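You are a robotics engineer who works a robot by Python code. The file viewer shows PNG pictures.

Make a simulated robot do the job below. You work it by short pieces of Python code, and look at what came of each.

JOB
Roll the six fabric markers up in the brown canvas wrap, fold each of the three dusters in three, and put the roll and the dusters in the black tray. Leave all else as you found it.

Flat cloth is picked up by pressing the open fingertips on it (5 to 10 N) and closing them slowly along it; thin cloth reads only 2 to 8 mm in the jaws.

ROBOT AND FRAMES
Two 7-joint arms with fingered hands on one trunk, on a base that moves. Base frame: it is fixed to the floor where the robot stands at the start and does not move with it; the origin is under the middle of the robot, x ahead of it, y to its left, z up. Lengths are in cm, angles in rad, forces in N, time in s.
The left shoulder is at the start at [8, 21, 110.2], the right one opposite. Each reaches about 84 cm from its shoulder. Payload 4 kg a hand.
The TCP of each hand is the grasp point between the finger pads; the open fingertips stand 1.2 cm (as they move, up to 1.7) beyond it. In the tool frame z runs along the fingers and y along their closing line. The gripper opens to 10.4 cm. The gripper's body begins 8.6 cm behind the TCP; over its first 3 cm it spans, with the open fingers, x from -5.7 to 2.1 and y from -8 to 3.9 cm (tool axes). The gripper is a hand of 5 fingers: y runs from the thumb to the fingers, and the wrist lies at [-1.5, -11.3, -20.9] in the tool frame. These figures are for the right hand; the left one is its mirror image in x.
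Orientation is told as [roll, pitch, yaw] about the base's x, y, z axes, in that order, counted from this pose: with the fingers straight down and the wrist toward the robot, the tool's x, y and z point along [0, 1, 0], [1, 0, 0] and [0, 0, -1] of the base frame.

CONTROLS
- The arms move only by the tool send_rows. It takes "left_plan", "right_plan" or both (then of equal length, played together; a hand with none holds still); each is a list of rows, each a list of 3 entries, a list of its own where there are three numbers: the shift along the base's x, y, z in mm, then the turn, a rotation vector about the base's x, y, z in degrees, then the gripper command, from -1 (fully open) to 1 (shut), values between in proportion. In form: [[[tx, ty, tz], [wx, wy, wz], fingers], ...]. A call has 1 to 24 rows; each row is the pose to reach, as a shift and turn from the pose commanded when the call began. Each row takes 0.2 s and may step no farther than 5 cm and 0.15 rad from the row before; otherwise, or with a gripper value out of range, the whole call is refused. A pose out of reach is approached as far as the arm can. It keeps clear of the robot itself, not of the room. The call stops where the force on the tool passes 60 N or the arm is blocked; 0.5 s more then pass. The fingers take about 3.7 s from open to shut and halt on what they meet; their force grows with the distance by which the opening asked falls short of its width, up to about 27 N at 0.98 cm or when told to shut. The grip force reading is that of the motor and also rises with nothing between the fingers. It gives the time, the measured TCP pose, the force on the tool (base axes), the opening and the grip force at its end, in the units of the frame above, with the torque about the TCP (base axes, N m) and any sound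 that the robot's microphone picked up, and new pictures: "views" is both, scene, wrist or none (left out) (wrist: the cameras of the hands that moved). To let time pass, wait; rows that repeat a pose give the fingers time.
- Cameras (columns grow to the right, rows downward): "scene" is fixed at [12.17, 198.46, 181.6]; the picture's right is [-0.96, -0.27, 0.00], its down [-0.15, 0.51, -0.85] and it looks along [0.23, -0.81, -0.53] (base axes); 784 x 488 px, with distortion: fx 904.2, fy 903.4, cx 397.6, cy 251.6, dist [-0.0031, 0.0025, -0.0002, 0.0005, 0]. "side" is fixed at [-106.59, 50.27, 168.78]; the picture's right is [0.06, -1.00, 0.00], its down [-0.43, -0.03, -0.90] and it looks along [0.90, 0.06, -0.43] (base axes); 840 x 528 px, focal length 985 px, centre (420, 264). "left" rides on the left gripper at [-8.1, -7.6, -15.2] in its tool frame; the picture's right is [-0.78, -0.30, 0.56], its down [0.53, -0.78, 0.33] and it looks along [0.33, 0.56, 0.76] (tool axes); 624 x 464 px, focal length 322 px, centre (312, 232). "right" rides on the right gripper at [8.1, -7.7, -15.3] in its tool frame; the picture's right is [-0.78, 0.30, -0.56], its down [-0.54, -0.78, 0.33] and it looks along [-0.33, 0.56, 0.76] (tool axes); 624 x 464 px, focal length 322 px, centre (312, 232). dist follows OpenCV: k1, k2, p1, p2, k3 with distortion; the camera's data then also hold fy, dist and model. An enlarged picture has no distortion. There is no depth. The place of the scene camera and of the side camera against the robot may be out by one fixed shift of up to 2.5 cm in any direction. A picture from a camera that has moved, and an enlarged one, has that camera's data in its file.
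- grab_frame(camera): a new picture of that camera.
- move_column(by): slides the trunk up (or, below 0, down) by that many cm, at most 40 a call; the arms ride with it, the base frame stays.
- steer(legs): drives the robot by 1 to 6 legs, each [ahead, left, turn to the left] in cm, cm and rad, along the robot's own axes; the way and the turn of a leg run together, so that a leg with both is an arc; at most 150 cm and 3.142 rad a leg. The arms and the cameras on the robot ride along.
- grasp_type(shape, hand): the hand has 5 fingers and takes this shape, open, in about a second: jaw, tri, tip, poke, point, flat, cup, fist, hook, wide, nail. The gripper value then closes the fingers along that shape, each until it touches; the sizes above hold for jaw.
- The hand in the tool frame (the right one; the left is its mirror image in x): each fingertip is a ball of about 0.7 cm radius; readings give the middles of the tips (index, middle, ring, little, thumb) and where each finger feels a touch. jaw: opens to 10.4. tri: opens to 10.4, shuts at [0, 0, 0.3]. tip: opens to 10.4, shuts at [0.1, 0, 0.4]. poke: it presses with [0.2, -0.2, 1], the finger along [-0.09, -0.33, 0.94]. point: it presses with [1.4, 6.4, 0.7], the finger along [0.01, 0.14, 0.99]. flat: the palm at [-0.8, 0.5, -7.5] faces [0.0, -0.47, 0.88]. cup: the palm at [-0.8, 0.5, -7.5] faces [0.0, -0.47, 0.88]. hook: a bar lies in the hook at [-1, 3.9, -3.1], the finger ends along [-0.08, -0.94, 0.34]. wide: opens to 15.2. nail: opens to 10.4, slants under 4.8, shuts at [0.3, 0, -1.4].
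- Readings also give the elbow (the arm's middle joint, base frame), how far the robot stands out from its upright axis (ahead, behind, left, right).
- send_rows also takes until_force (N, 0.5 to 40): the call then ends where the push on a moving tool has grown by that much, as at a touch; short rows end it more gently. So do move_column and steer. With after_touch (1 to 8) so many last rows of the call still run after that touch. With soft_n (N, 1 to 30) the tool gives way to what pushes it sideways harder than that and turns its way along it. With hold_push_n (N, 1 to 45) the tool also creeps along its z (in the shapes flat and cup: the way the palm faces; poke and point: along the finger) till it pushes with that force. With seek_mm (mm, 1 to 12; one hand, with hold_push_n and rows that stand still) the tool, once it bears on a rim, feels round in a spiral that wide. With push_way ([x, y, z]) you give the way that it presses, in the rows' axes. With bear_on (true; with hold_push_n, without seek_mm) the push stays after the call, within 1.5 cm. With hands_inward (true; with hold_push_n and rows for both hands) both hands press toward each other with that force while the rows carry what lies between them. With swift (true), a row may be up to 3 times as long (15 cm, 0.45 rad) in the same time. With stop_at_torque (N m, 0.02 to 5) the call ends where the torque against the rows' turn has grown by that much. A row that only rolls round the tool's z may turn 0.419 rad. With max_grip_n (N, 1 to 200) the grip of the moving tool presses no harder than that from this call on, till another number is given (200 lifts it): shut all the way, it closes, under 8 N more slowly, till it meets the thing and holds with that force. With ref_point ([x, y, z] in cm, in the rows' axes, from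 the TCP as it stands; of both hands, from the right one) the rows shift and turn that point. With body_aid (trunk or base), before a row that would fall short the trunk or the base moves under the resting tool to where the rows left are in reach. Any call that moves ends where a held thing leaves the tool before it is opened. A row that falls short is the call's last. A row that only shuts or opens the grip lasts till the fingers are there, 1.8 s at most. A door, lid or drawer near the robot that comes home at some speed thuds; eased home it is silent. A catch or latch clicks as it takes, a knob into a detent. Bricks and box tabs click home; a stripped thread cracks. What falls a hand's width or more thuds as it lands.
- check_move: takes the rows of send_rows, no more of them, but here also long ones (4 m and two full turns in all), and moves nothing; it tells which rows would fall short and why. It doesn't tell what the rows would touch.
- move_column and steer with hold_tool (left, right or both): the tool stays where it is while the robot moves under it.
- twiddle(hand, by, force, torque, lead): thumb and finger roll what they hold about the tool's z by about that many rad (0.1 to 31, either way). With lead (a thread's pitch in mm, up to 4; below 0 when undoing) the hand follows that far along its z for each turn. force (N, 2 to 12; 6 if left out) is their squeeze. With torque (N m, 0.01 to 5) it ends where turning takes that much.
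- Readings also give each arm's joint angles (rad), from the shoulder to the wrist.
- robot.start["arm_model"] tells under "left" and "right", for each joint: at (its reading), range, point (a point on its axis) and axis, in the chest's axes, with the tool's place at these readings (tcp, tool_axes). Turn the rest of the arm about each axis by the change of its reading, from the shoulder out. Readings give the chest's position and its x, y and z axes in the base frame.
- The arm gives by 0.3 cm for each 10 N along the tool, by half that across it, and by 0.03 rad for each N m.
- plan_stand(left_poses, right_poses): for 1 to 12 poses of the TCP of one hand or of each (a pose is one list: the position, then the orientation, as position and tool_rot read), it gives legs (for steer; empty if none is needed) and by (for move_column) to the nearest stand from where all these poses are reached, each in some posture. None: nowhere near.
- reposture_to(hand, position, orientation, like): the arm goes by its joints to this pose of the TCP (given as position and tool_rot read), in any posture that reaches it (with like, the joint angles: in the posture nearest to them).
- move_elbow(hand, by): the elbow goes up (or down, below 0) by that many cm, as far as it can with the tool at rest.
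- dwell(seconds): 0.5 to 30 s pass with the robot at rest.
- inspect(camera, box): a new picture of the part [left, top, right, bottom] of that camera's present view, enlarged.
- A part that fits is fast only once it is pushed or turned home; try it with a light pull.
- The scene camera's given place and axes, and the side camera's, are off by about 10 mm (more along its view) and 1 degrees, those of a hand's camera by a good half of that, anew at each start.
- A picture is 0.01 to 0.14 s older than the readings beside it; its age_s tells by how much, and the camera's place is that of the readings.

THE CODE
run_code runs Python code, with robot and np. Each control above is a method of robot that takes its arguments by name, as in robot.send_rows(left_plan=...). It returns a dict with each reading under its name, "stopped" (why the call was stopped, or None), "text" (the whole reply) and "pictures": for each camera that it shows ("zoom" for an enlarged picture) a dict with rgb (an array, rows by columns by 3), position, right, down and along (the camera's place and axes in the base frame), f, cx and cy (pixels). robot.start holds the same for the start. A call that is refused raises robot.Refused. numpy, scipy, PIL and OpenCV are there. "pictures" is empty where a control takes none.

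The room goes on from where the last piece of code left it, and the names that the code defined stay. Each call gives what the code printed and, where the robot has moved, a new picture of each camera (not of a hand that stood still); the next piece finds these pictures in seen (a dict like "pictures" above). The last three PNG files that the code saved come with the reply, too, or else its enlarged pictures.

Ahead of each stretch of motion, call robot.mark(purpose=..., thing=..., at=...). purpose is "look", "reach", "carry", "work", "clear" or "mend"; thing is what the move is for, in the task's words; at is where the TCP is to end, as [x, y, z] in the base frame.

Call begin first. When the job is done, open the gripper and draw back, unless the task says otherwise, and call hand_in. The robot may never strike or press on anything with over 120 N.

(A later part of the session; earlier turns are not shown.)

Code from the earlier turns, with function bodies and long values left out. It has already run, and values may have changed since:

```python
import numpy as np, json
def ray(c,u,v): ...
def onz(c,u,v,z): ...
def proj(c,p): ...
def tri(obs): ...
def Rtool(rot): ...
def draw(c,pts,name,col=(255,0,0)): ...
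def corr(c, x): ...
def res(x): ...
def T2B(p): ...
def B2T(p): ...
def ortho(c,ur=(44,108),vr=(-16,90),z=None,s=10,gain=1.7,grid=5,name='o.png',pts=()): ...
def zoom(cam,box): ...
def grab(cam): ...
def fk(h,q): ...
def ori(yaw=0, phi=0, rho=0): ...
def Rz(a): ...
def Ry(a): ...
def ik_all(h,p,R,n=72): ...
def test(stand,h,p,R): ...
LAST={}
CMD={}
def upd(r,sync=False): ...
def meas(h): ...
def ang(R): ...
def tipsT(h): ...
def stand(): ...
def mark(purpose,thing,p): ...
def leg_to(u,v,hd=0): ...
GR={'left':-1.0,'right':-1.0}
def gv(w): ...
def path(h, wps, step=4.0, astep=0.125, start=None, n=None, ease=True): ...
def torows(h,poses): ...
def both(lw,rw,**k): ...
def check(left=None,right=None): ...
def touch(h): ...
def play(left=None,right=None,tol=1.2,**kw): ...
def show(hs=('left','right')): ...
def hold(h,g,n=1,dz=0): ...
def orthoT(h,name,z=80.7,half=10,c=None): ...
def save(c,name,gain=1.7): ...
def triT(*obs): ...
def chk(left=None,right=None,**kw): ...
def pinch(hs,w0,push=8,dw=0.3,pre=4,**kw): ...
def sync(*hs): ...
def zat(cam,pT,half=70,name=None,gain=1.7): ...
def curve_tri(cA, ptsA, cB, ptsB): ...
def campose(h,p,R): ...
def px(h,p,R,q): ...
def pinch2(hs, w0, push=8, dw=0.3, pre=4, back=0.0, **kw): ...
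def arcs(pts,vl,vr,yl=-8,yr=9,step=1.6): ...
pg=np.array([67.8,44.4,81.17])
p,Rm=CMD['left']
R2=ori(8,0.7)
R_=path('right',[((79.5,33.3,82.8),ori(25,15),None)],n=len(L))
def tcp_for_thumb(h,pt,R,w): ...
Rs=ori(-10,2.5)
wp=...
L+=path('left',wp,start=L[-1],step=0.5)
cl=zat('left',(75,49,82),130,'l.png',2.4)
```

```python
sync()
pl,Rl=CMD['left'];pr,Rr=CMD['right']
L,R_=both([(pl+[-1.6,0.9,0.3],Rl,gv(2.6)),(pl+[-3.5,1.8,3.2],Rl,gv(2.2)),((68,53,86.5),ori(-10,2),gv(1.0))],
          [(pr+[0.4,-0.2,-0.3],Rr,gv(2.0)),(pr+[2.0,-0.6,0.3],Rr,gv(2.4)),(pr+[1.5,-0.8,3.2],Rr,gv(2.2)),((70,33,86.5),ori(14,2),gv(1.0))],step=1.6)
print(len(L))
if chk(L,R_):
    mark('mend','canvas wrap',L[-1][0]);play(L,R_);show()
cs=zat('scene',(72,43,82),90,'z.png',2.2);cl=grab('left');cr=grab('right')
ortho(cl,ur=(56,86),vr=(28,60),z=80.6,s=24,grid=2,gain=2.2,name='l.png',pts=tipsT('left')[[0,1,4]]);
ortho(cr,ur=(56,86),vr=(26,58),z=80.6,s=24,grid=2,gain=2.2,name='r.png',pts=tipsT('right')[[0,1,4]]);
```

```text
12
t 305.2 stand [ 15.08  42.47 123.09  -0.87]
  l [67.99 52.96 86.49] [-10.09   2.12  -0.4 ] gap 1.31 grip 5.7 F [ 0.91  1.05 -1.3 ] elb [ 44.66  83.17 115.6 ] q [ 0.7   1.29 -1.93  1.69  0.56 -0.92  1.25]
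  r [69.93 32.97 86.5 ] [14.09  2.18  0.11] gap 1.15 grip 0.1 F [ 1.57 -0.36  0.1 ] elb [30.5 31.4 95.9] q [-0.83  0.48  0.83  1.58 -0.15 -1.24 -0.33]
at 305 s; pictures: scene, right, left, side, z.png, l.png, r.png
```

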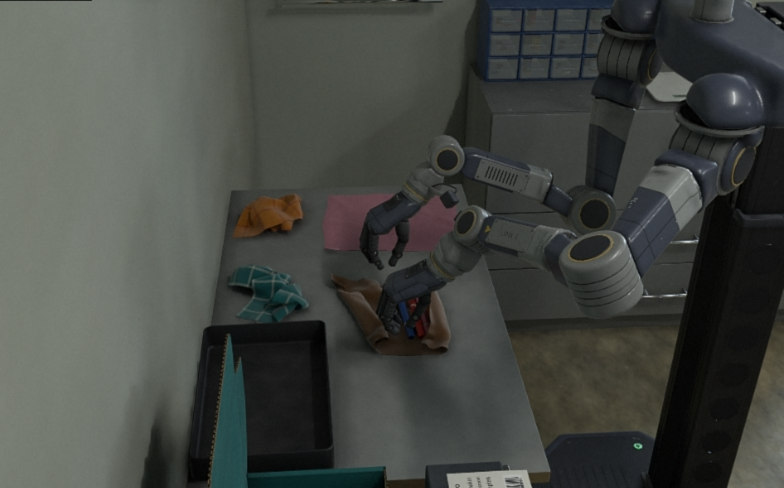

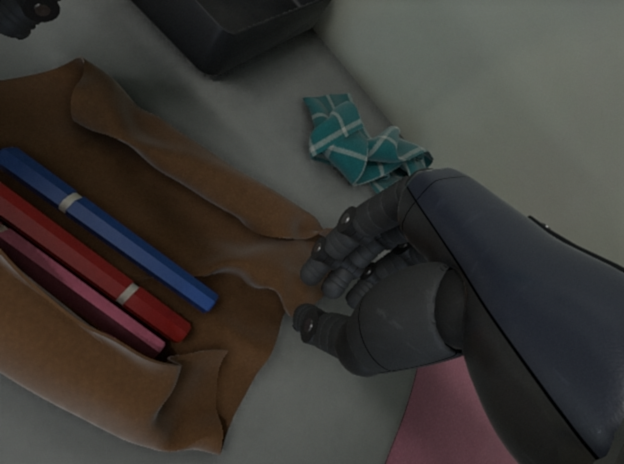

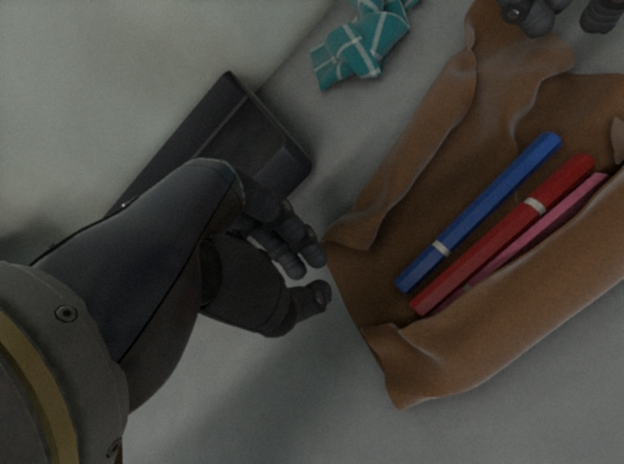

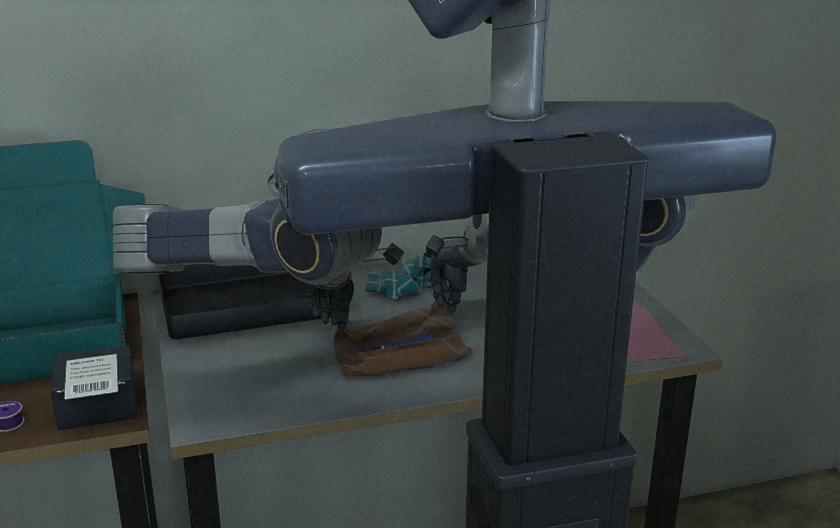

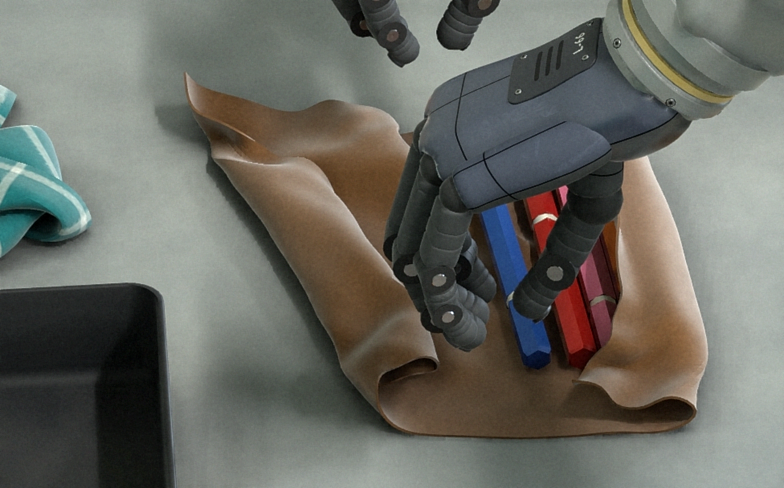

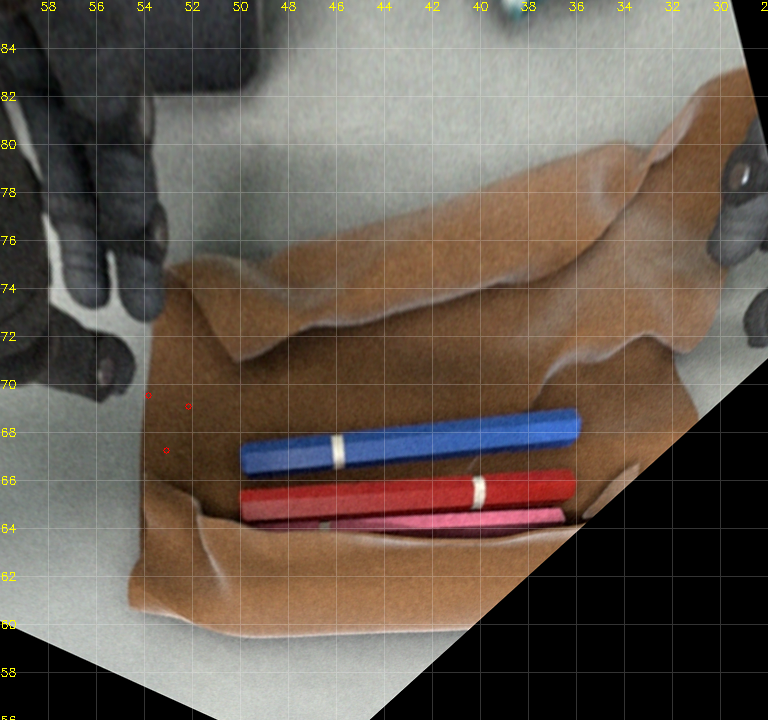

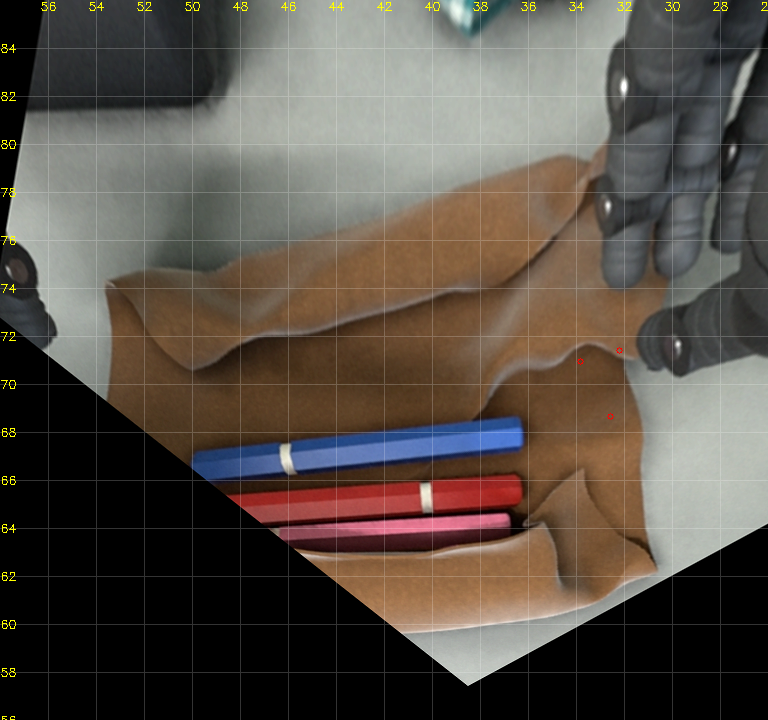

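```python
sync()
RL=ori(-10,0.7);RR_=ori(12,0.1)
L,R_=both([((68.5,52.2,83.5),RL,gv(1.2)),((68.6,52.1,81.5),RL,gv(1.2))],[((69.3,33.4,83.5),RR_,gv(1.2)),((69.2,33.5,81.5),RR_,gv(1.2))],step=1.4)
if chk(L,R_):
    mark('mend','canvas wrap',(62.5,52.1,81.3));play(L,R_)
    L=hold('left',GR['left'],3)+path('left',[((62.6,52.2,81.5),None,None)],step=0.6,n=11)
    R_=hold('right',GR['right'],3)+path('right',[((62.7,33.4,81.5),None,None)],step=0.6,n=11)
    if chk(L,R_):play(L,R_,hold_push_n=4)
    show()
cs=zat('scene',(67,43,82),90,'z.png',2.2);cl=grab('left');cr=grab('right')
ortho(cl,ur=(50,82),vr=(28,60),z=81,s=24,grid=2,gain=2.2,name='l.png',pts=tipsT('left')[[0,1,4]]);
ortho(cr,ur=(50,82),vr=(26,58),z=81,s=24,grid=2,gain=2.2,name='r.png',pts=tipsT('right')[[0,1,4]]);
```

```text
t 309.9 stand [ 15.08  42.47 123.06  -0.87]
  l [62.76 52.2  81.2 ] [-9.57  1.09 -0.  ] gap 0.92 grip 0.3 F [4.01 0.78 6.4 ] elb [ 42.47  83.   110.8 ] q [ 0.76  1.12 -2.04  1.74  0.33 -0.98  1.35]
  r [62.74 33.46 81.3 ] [11.91  0.17  0.11] gap 1.17 grip 0.0 F [ 1.51 -1.71  5.4 ] elb [23.44 24.81 93.2 ] q [-1.03  0.16  0.82  1.7  -0.09 -1.16 -0.04]
at 310 s; pictures: scene, right, left, side, z.png, l.png, r.png
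```

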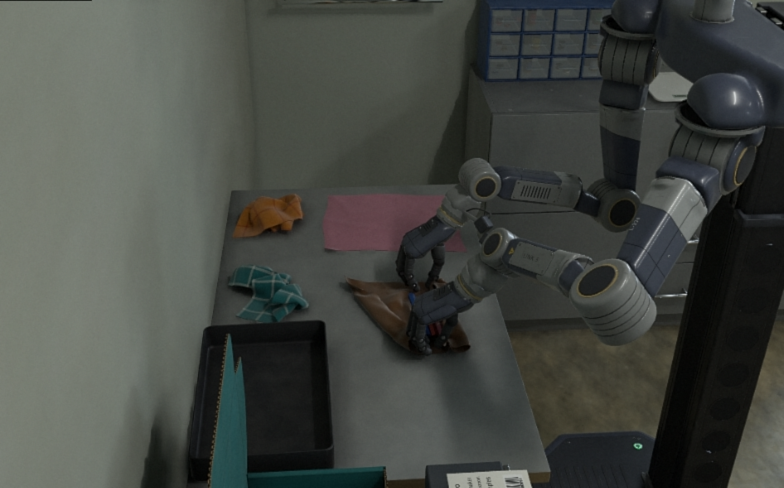

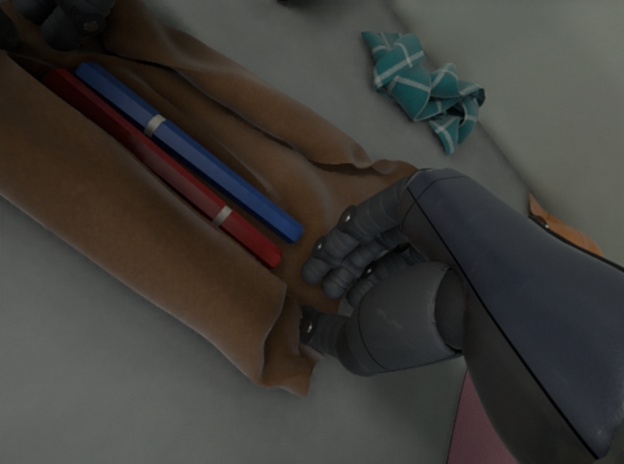

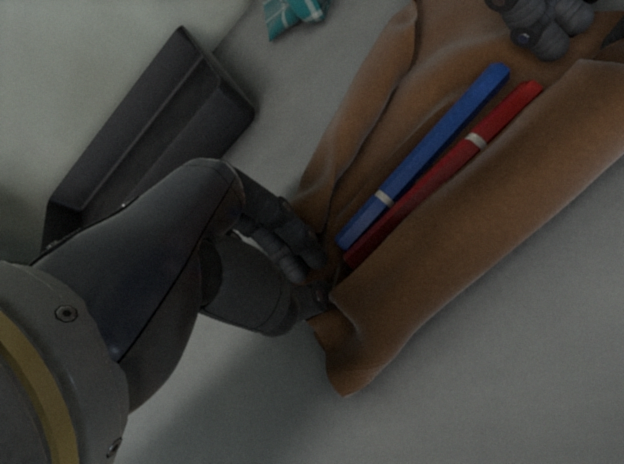

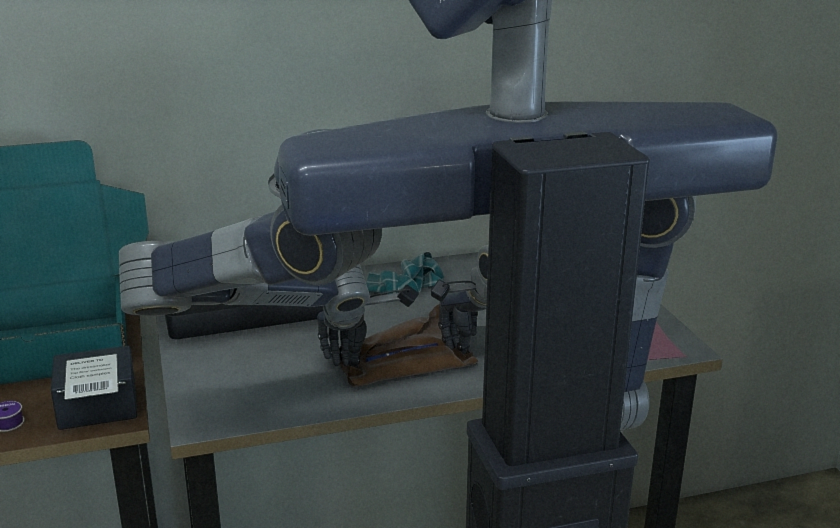

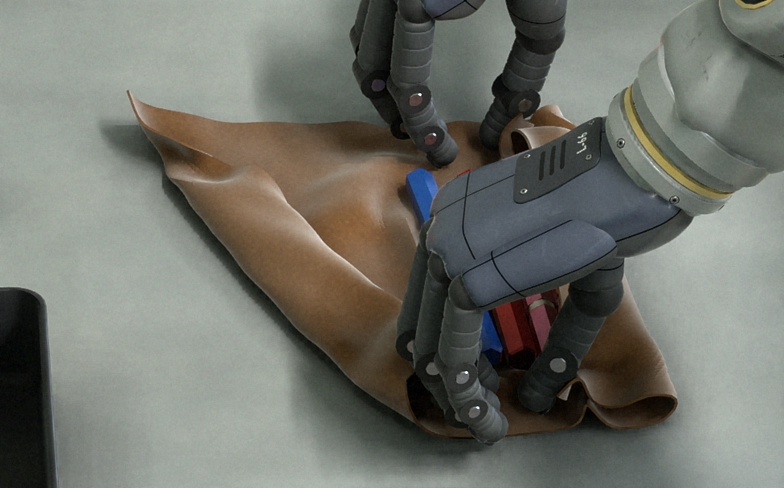

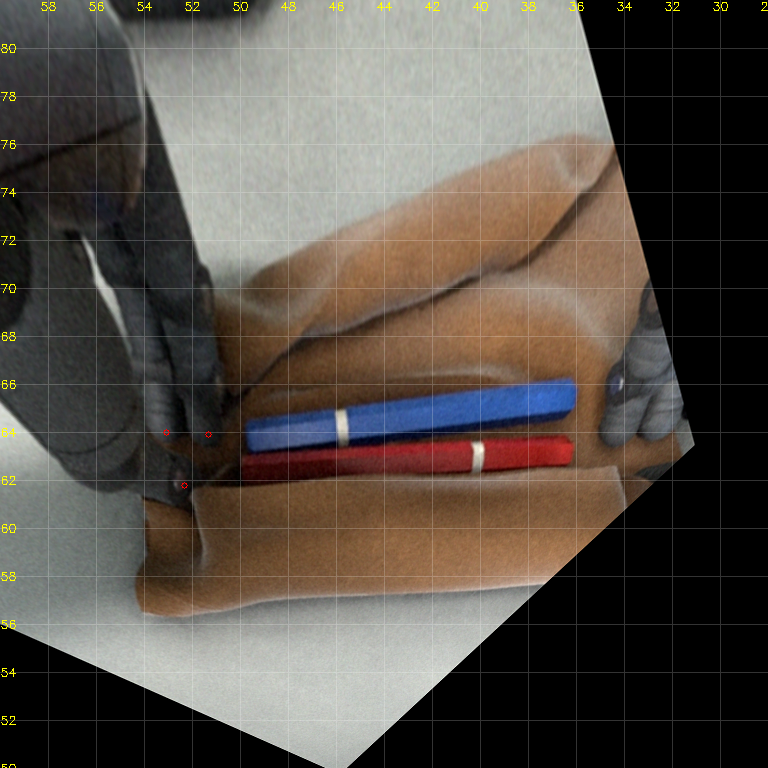

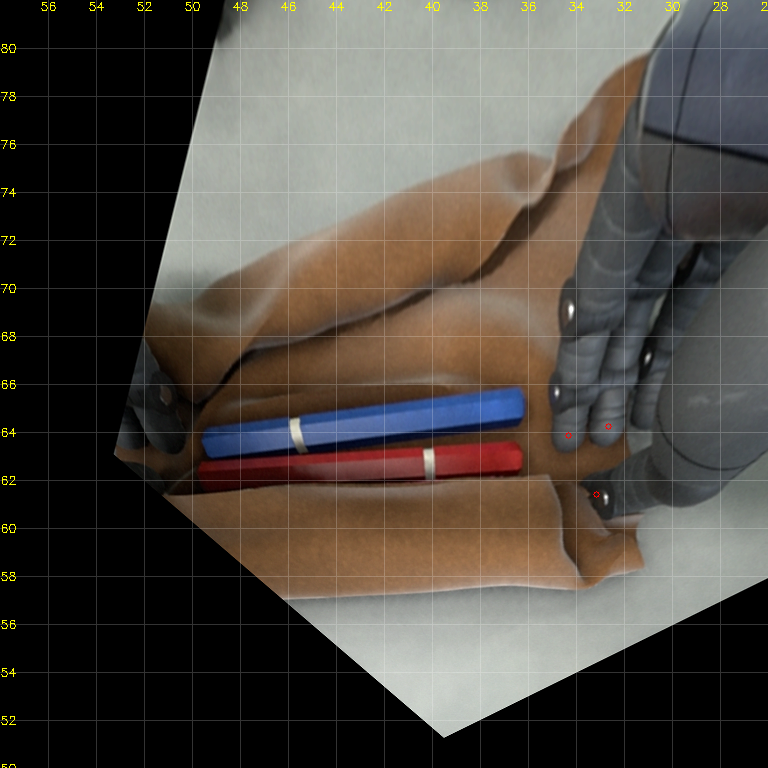

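```python
sync()
pl,Rl=CMD['left'];pr,Rr=CMD['right']
L,R_=both([(pl+[0,0,2.5],Rl,gv(1.2)),((64.2,50.2,85.3),ori(-8,15),gv(0.4))],[(pr+[0,0,2.5],Rr,gv(1.5)),((70,32.5,87),ori(16,6),gv(2.6)),((76,31.5,87),ori(22,12),gv(3.2))],step=2.4)
if chk(L,R_):
    mark('mend','canvas wrap',L[-1][0]);play(L,R_);show()
cs=zat('scene',(69,43,82),90,'z.png',2.2);cl=grab('left');cr=grab('right')
ortho(cl,ur=(54,84),vr=(28,60),z=81.2,s=24,grid=2,gain=2.2,name='l.png',pts=tipsT('left')[[0,1,4]]);
save(cr,'r.png',2.2)
```

```text
t 312.2 stand [ 15.08  42.47 123.04  -0.87]
  l [64.03 50.22 84.93] [-8.2  14.5   0.23] gap 0.57 grip 0.0 F [-0.04  2.25 -1.8 ] elb [ 41.35  82.56 108.7 ] q [ 0.77  1.04 -2.04  1.84 -0.03 -1.09  1.51]
  r [75.96 31.42 86.83] [21.94 11.8  -0.17] gap 3.15 grip 0.0 F [-1.78 -0.52  0.3 ] elb [33.87 30.71 96.7 ] q [-0.63  0.55  0.81  1.41  0.09 -1.08 -0.65]
at 312 s; pictures: scene, right, left, side, z.png, l.png, r.png
```

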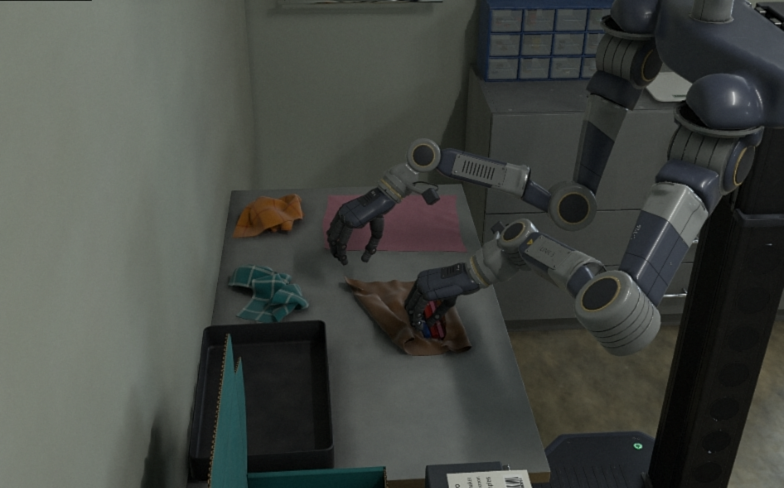

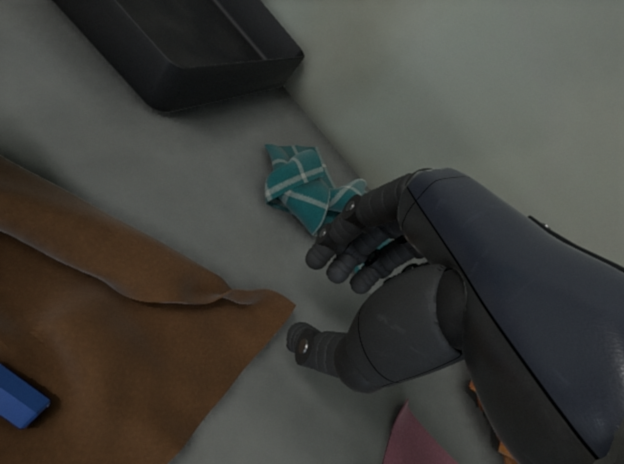

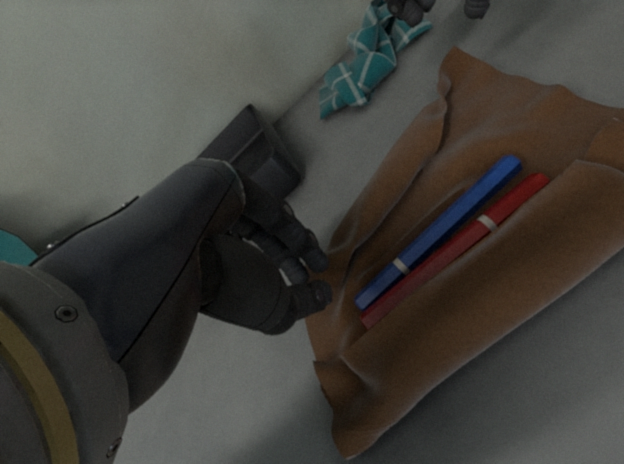

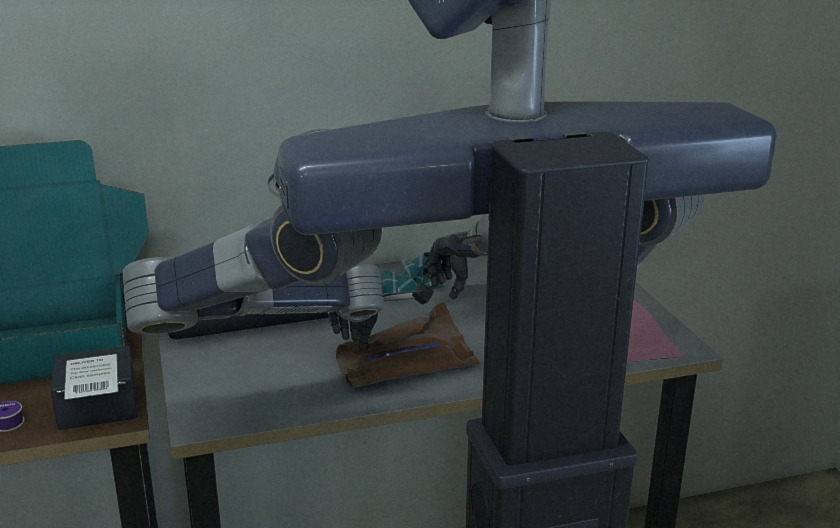

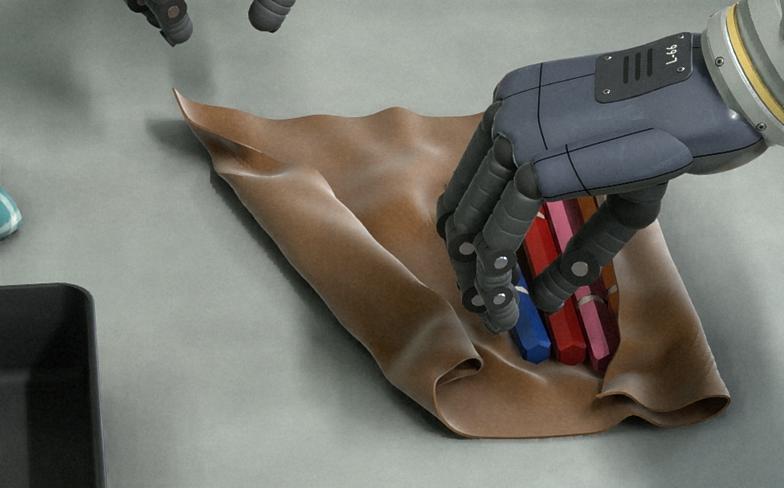

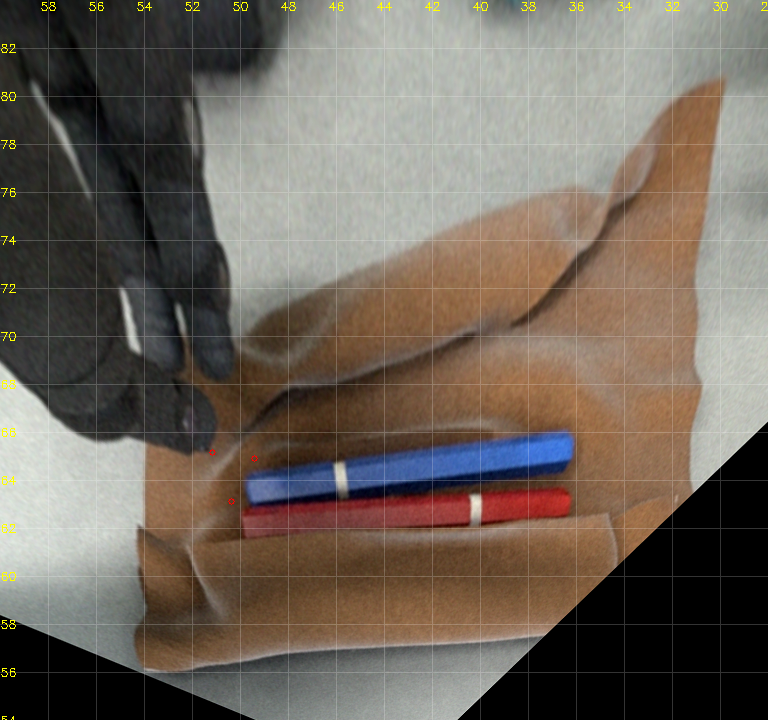

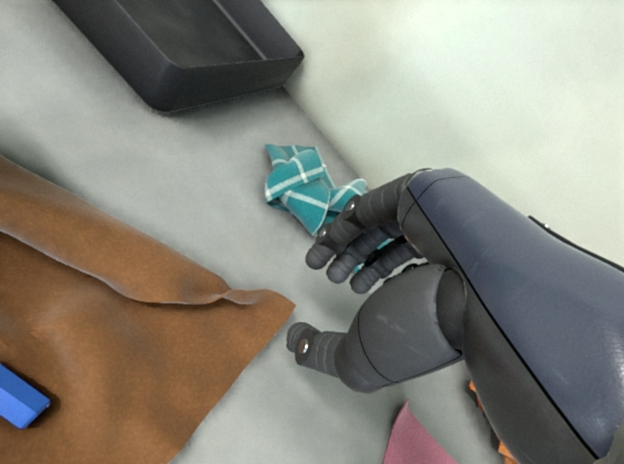

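```python
sync('left')
Rs=ori(-8,4)
L=path('left',[((63.8,48.2,84.2),Rs,gv(0.4)),((64.0,48.0,83.1),Rs,None)],step=1.0)
L+=path('left',[((66.3,48.3,82.9),Rs,None),((68.3,48.7,81.95),Rs,None),((73,49.6,81.9),Rs,None),((77.2,50.3,81.9),ori(-8,5),None)],start=L[-1],step=0.85)
print(len(L))
if chk(L):
    mark('mend','canvas wrap',L[-1][0]);play(L);show(['left'])
cs=zat('scene',(71,43,82),90,'z.png',2.2);cl=grab('left');cd=zat('side',(72,45,81),75,'s.png')
save(cl,'l.png',2.2)
```

```text
23
t 317.2 stand [ 15.08  42.47 123.06  -0.87]
  l [77.17 50.32 81.91] [-8.08  5.1   0.11] gap 0.41 grip 0.0 F [-0.08  0.67 -0.7 ] elb [ 47.69  76.86 111.6 ] q [ 0.46  1.16 -1.81  1.23  0.53 -0.77  1.16]
at 317 s; pictures: scene, left, side, z.png, s.png, l.png
```

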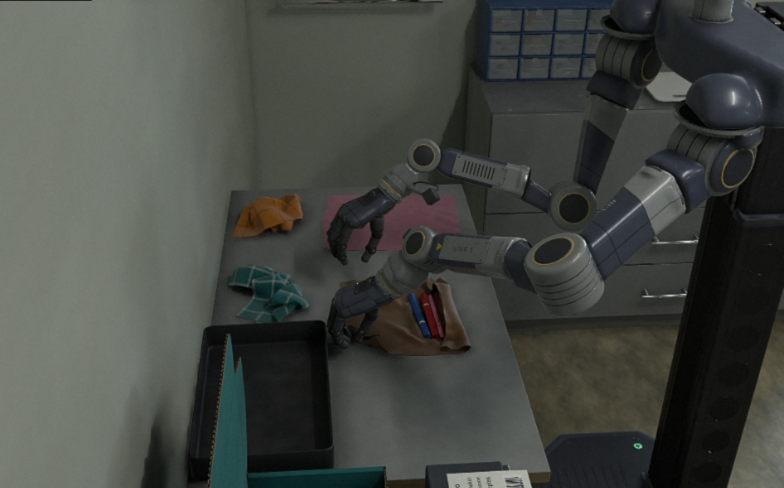

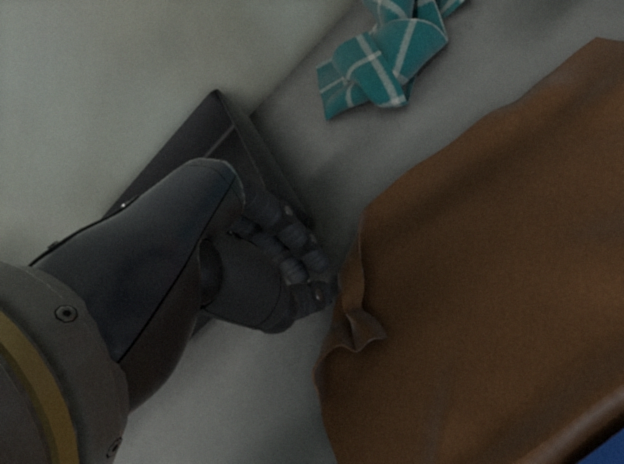

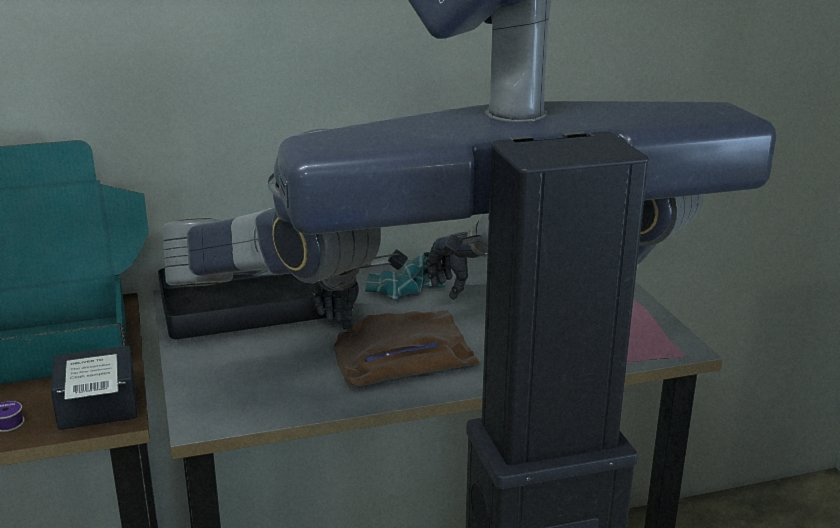

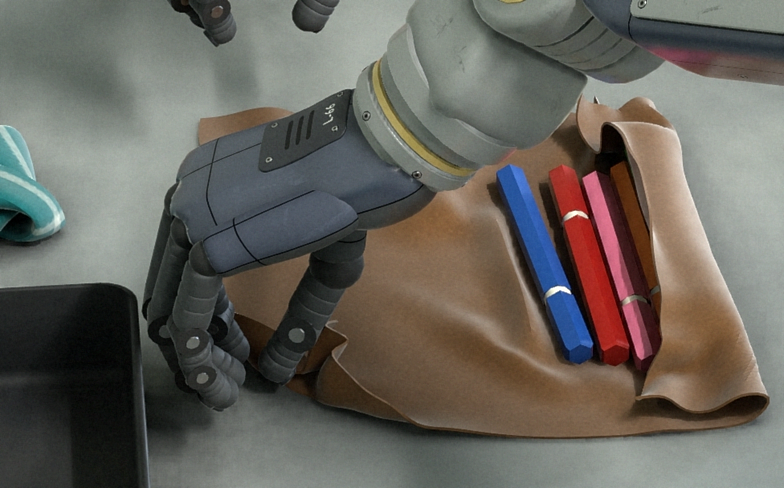

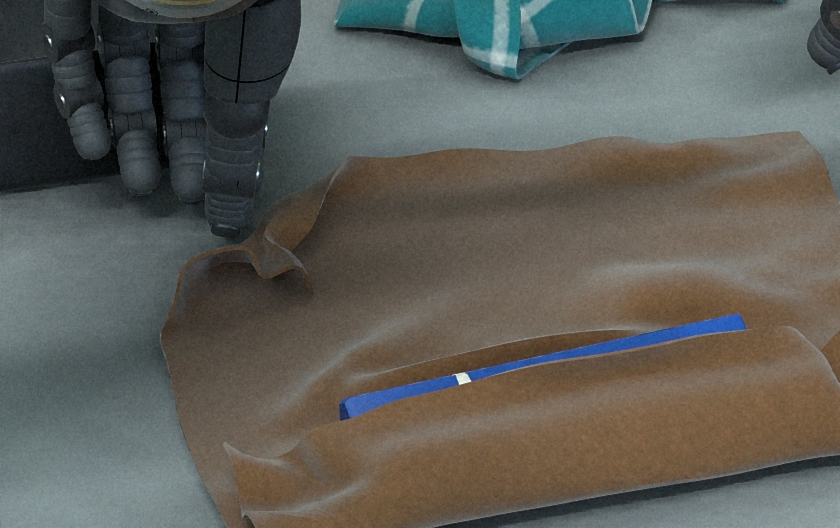

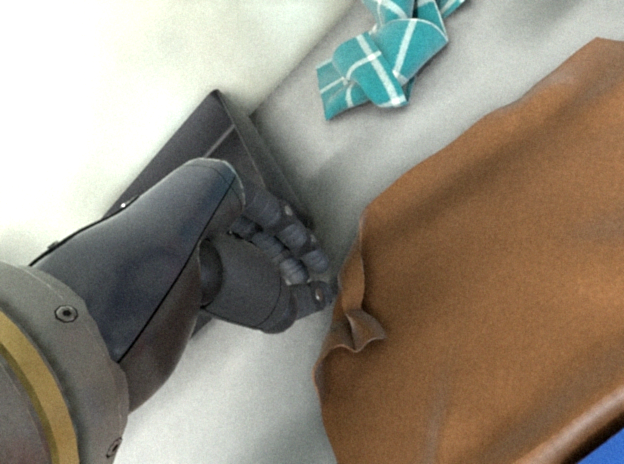

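```python
cl=grab('left');cr=grab('right')
ortho(cl,ur=(62,84),vr=(28,58),z=80.5,s=26,grid=2,gain=2.2,name='l.png',pts=tipsT('left')[[0,1,4]]);
ortho(cr,ur=(62,84),vr=(26,56),z=80.5,s=26,grid=2,gain=2.2,name='r.png',pts=tipsT('right')[[0,1,4]]);
print(triT((cl,388,338),(cd,311,293)),triT((cl,366,210),(cd,350,157)),triT((cl,313,378),(cd,182,265)))
```

```text
(array([72.38, 48.61, 80.31]), [0.01, 0.01]) (array([79.78, 45.4 , 81.02]), [0.11, 0.11]) (array([72.3 , 52.84, 82.04]), [0.0, 0.0])
at 318 s; pictures: l.png, r.png
```

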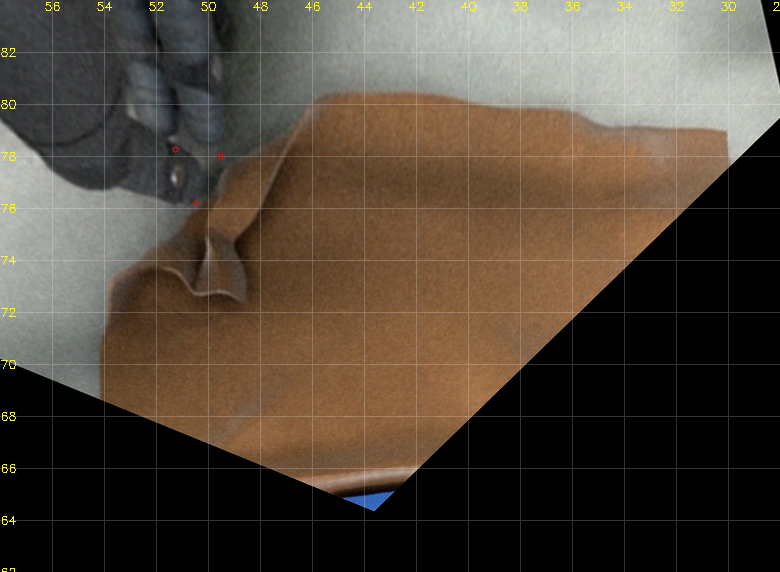

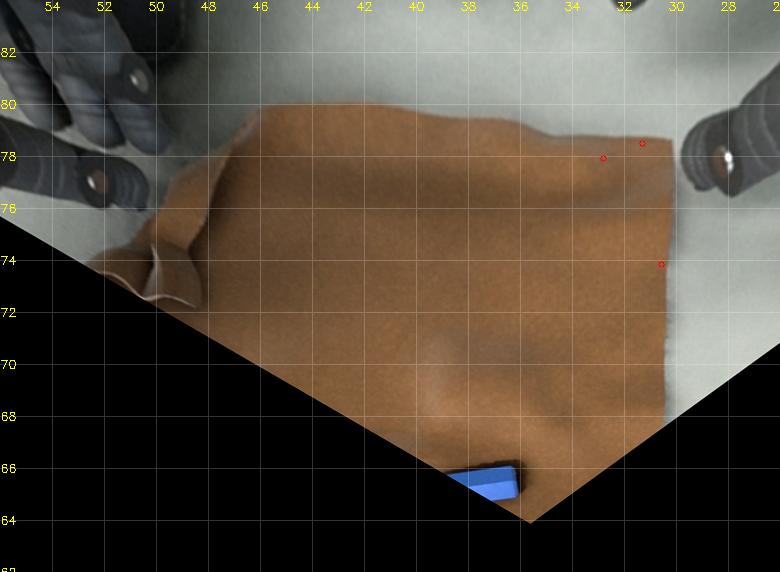

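```python
Rs=ori(-4,4)
L=path('left',[((76.8,50.3,84.6),None,None),((70.2,47.8,84.4),Rs,None),((69.4,47.4,81.8),Rs,None)],step=2.0)
n0=len(L)
L+=path('left',[((73.3,50.2,81.72),Rs,None),((77.1,53.0,81.72),Rs,None)],start=L[-1],step=0.8)
print(len(L))
if chk(L):
    mark('mend','canvas wrap',L[-1][0]);play(L);show(['left'])
cs=zat('scene',(73,43,82),80,'z.png',2.2);cl=grab('left');cr=grab('right')
ortho(cr,ur=(62,84),vr=(26,58),z=80.5,s=26,grid=2,gain=2.2,name='r.png',pts=tipsT('right')[[0,1,4]]);
ortho(cl,ur=(62,84),vr=(28,60),z=80.5,s=26,grid=2,gain=2.2,name='l.png',pts=tipsT('left')[[0,1,4]]);
```

```text
21
t 322.1 stand [ 15.08  42.47 123.06  -0.87]
  l [77.16 53.   81.73] [-4.19  4.01  0.  ] gap 0.41 grip 0.0 F [-1.01 -1.02 -0.4 ] elb [ 47.06  78.05 111.8 ] q [ 0.51  1.17 -1.82  1.24  0.55 -0.8   1.18]
at 322 s; pictures: scene, left, side, z.png, r.png, l.png
```

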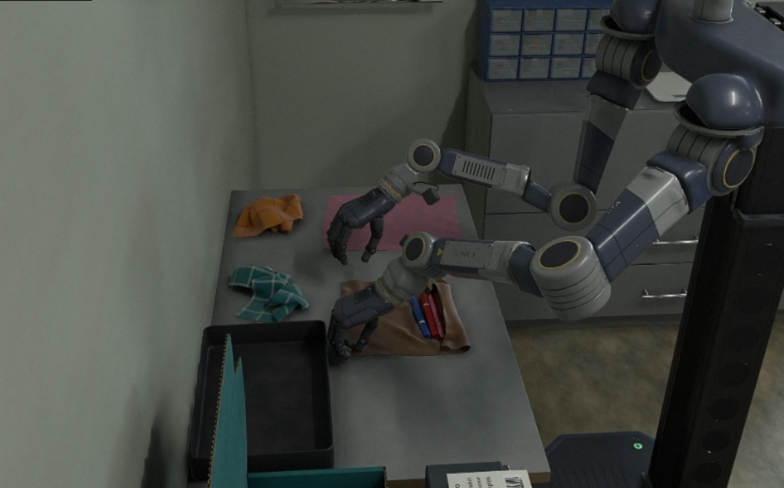

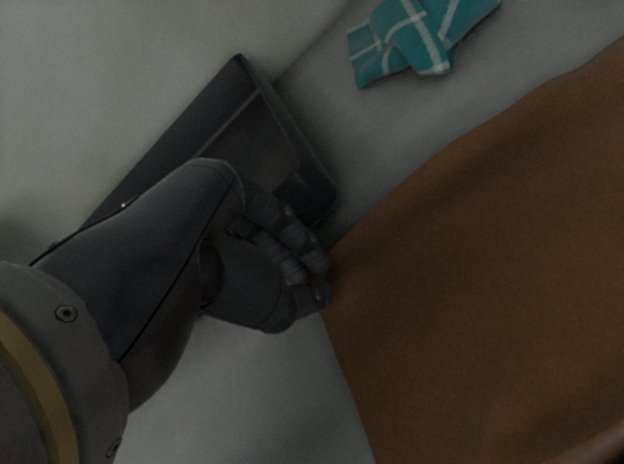

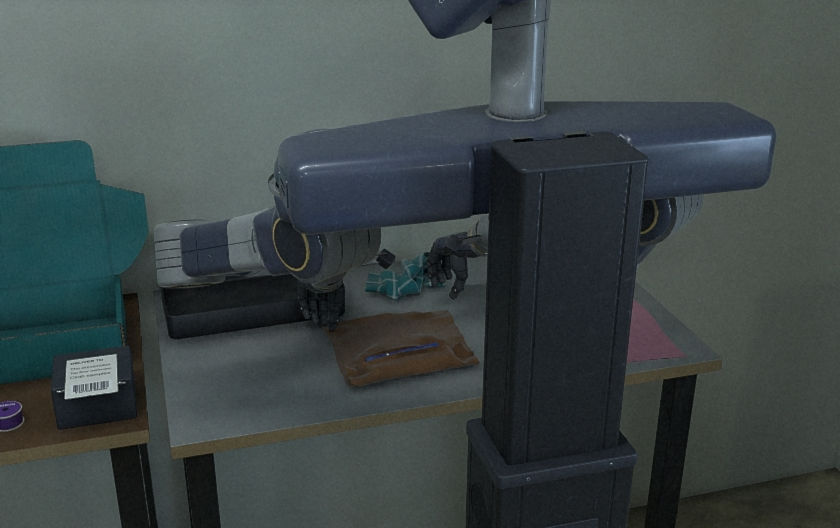

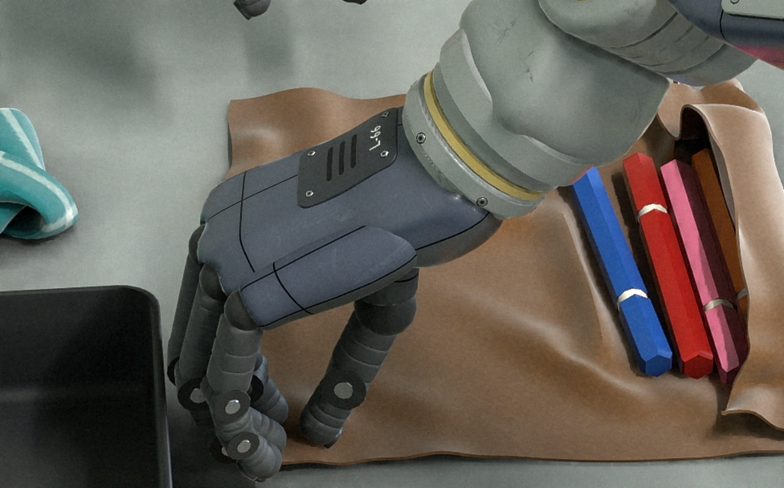

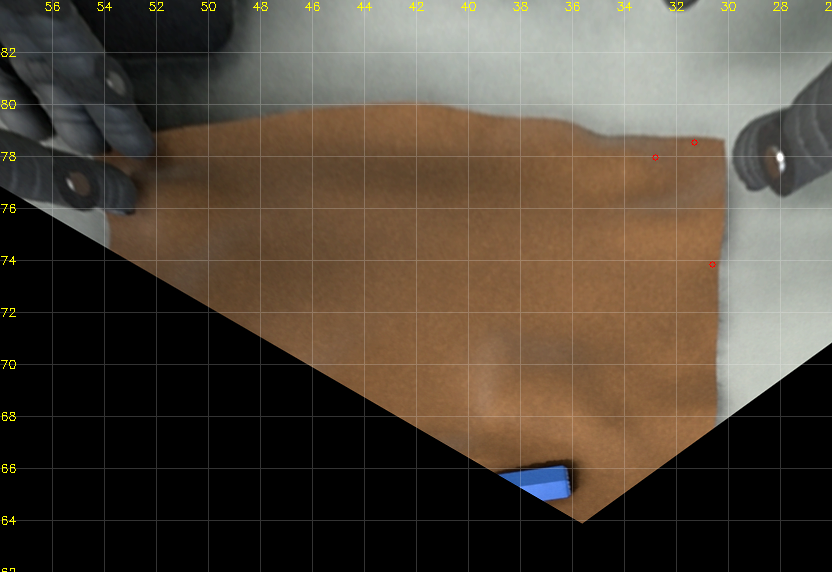

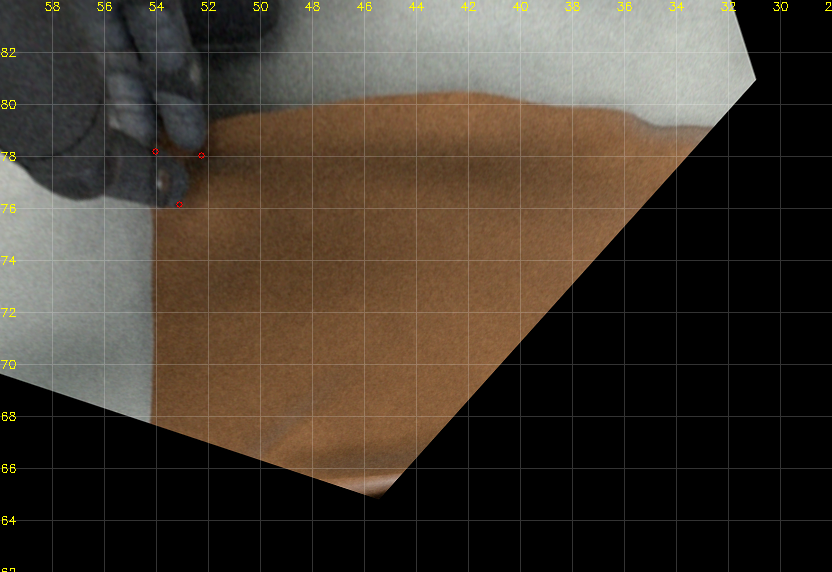

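```python
sync()
RL=ori(-9,0.7);RR_=ori(10,0.1)
L,R_=both([((76.8,52.6,83.4),RL,gv(1.5)),((75.1,51.1,83.4),RL,gv(4.6)),((75.1,51.1,81.5),RL,gv(4.7))],
          [((75.2,32.4,84.5),RR_,gv(4.4)),((74.9,32.8,83.4),RR_,gv(4.7)),((74.9,32.8,81.5),RR_,gv(4.7))],step=0.9)
print(len(L))
if chk(L,R_):
    mark('work','canvas wrap',L[-1][0]);play(L,R_)
    pinch2(['left','right'],4.7,push=7,back=0.2,max_grip_n=14);show()
cs=zat('scene',(73,43,82),80,'z.png',2.2);cd=zat('side',(72,44,81),75,'s.png')
```

```text
8
  > ['left_mean force: [2.12, 0.25, 8.14]', 'right_mean force: [1.27, 1.18, 7.11]']
t 329.8 stand [ 15.08  42.47 123.08  -0.87]
  l [74.74 51.05 81.12] [-8.77  1.09 -0.23] gap 1.13 grip 14.5 F [ 2.14 -0.56  7.7 ] elb [ 47.27  77.76 111.9 ] q [ 0.5   1.17 -1.84  1.27  0.61 -0.79  1.11]
  r [74.58 32.85 81.21] [10.42  0.57  0.17] gap 0.92 grip 13.8 F [1.63 0.69 7.5 ] elb [33.8  32.01 97.2 ] q [-0.7   0.58  0.8   1.25 -0.23 -1.04 -0.29]
at 330 s; pictures: scene, right, left, side, z.png, s.png
```

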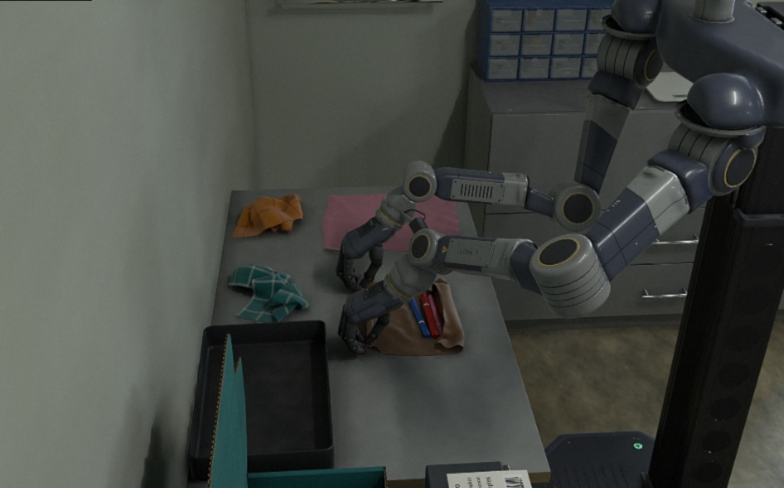

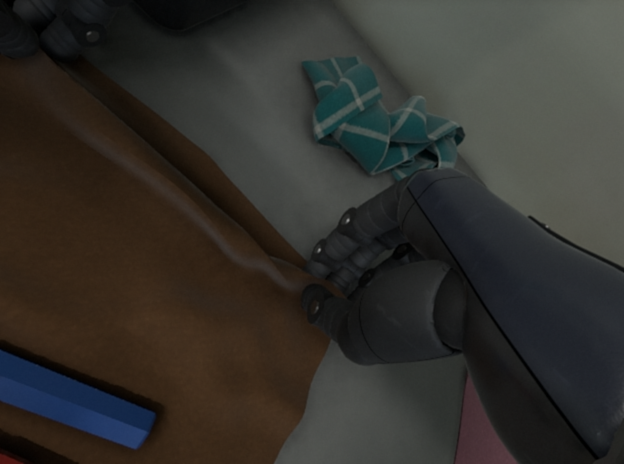

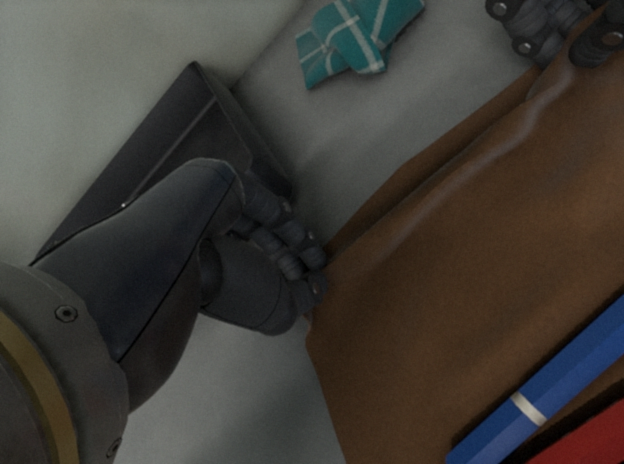

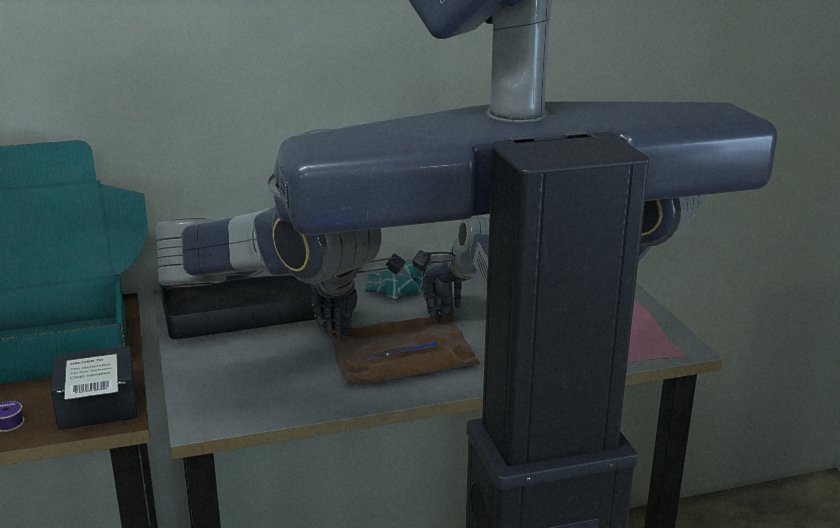

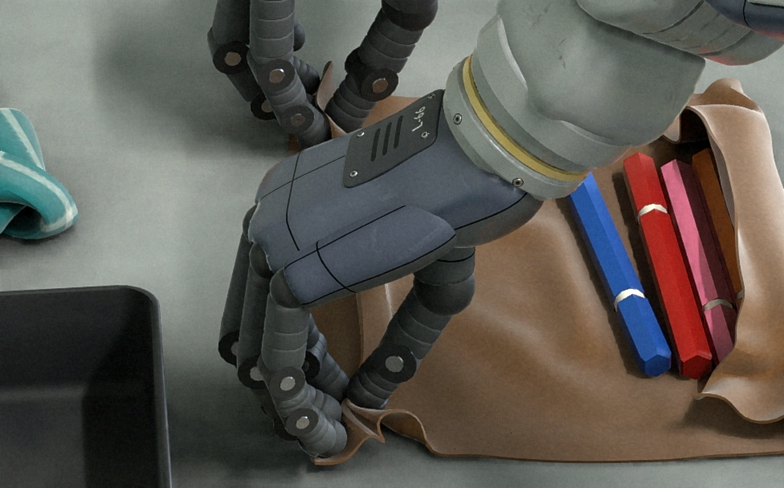

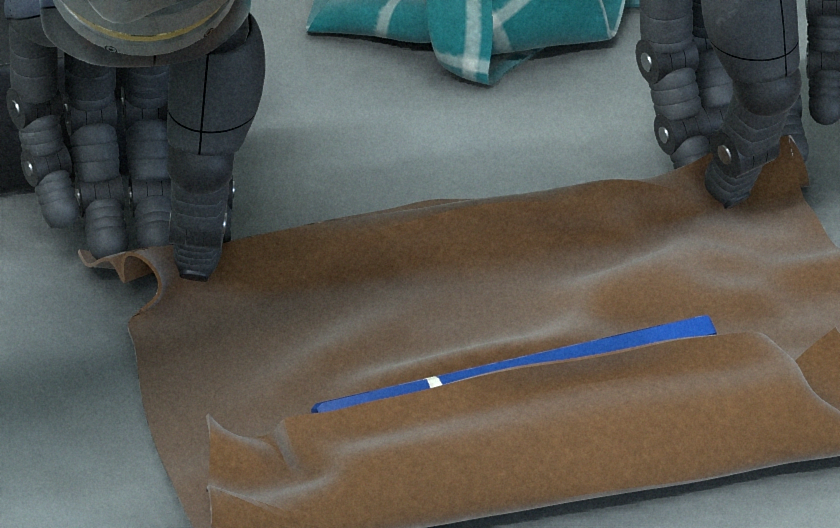

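```python
sync()
L,R_=arcs([(74.5,83,2),(72.3,87.5,5),(68,91.2,9),(63.3,92.8,12)],50.9,33.0,yl=-9,yr=10,step=1.5)
if chk(L,R_):
    mark('work','canvas wrap',L[-1][0]);play(L,R_);show()
    cs=zat('scene',(62,43,83),70,'z.png',2.0);cd=zat('side',(61,43,83),75,'s.png');cr=zat('right',(60,42,81),180,'r.png',2.2)
```

```text
t 332.9 stand [ 15.08  42.47 123.03  -0.87]
  l [63.23 51.07 92.34] [-9.   11.57  0.29] gap 1.08 grip 14.0 F [ 1.93  1.22 -0.9 ] elb [ 42.69  84.2  113.4 ] q [ 0.78  1.22 -1.89  2.01  0.28 -1.2   1.39]
  r [63.29 32.96 92.57] [ 9.79 11.4   0.11] gap 0.62 grip 14.6 F [-0.29 -0.21  0.  ] elb [24.06 25.65 93.3 ] q [-1.02  0.19  0.79  2.   -0.14 -1.28 -0.03]
at 333 s; pictures: scene, right, left, side, z.png, s.png, r.png
```

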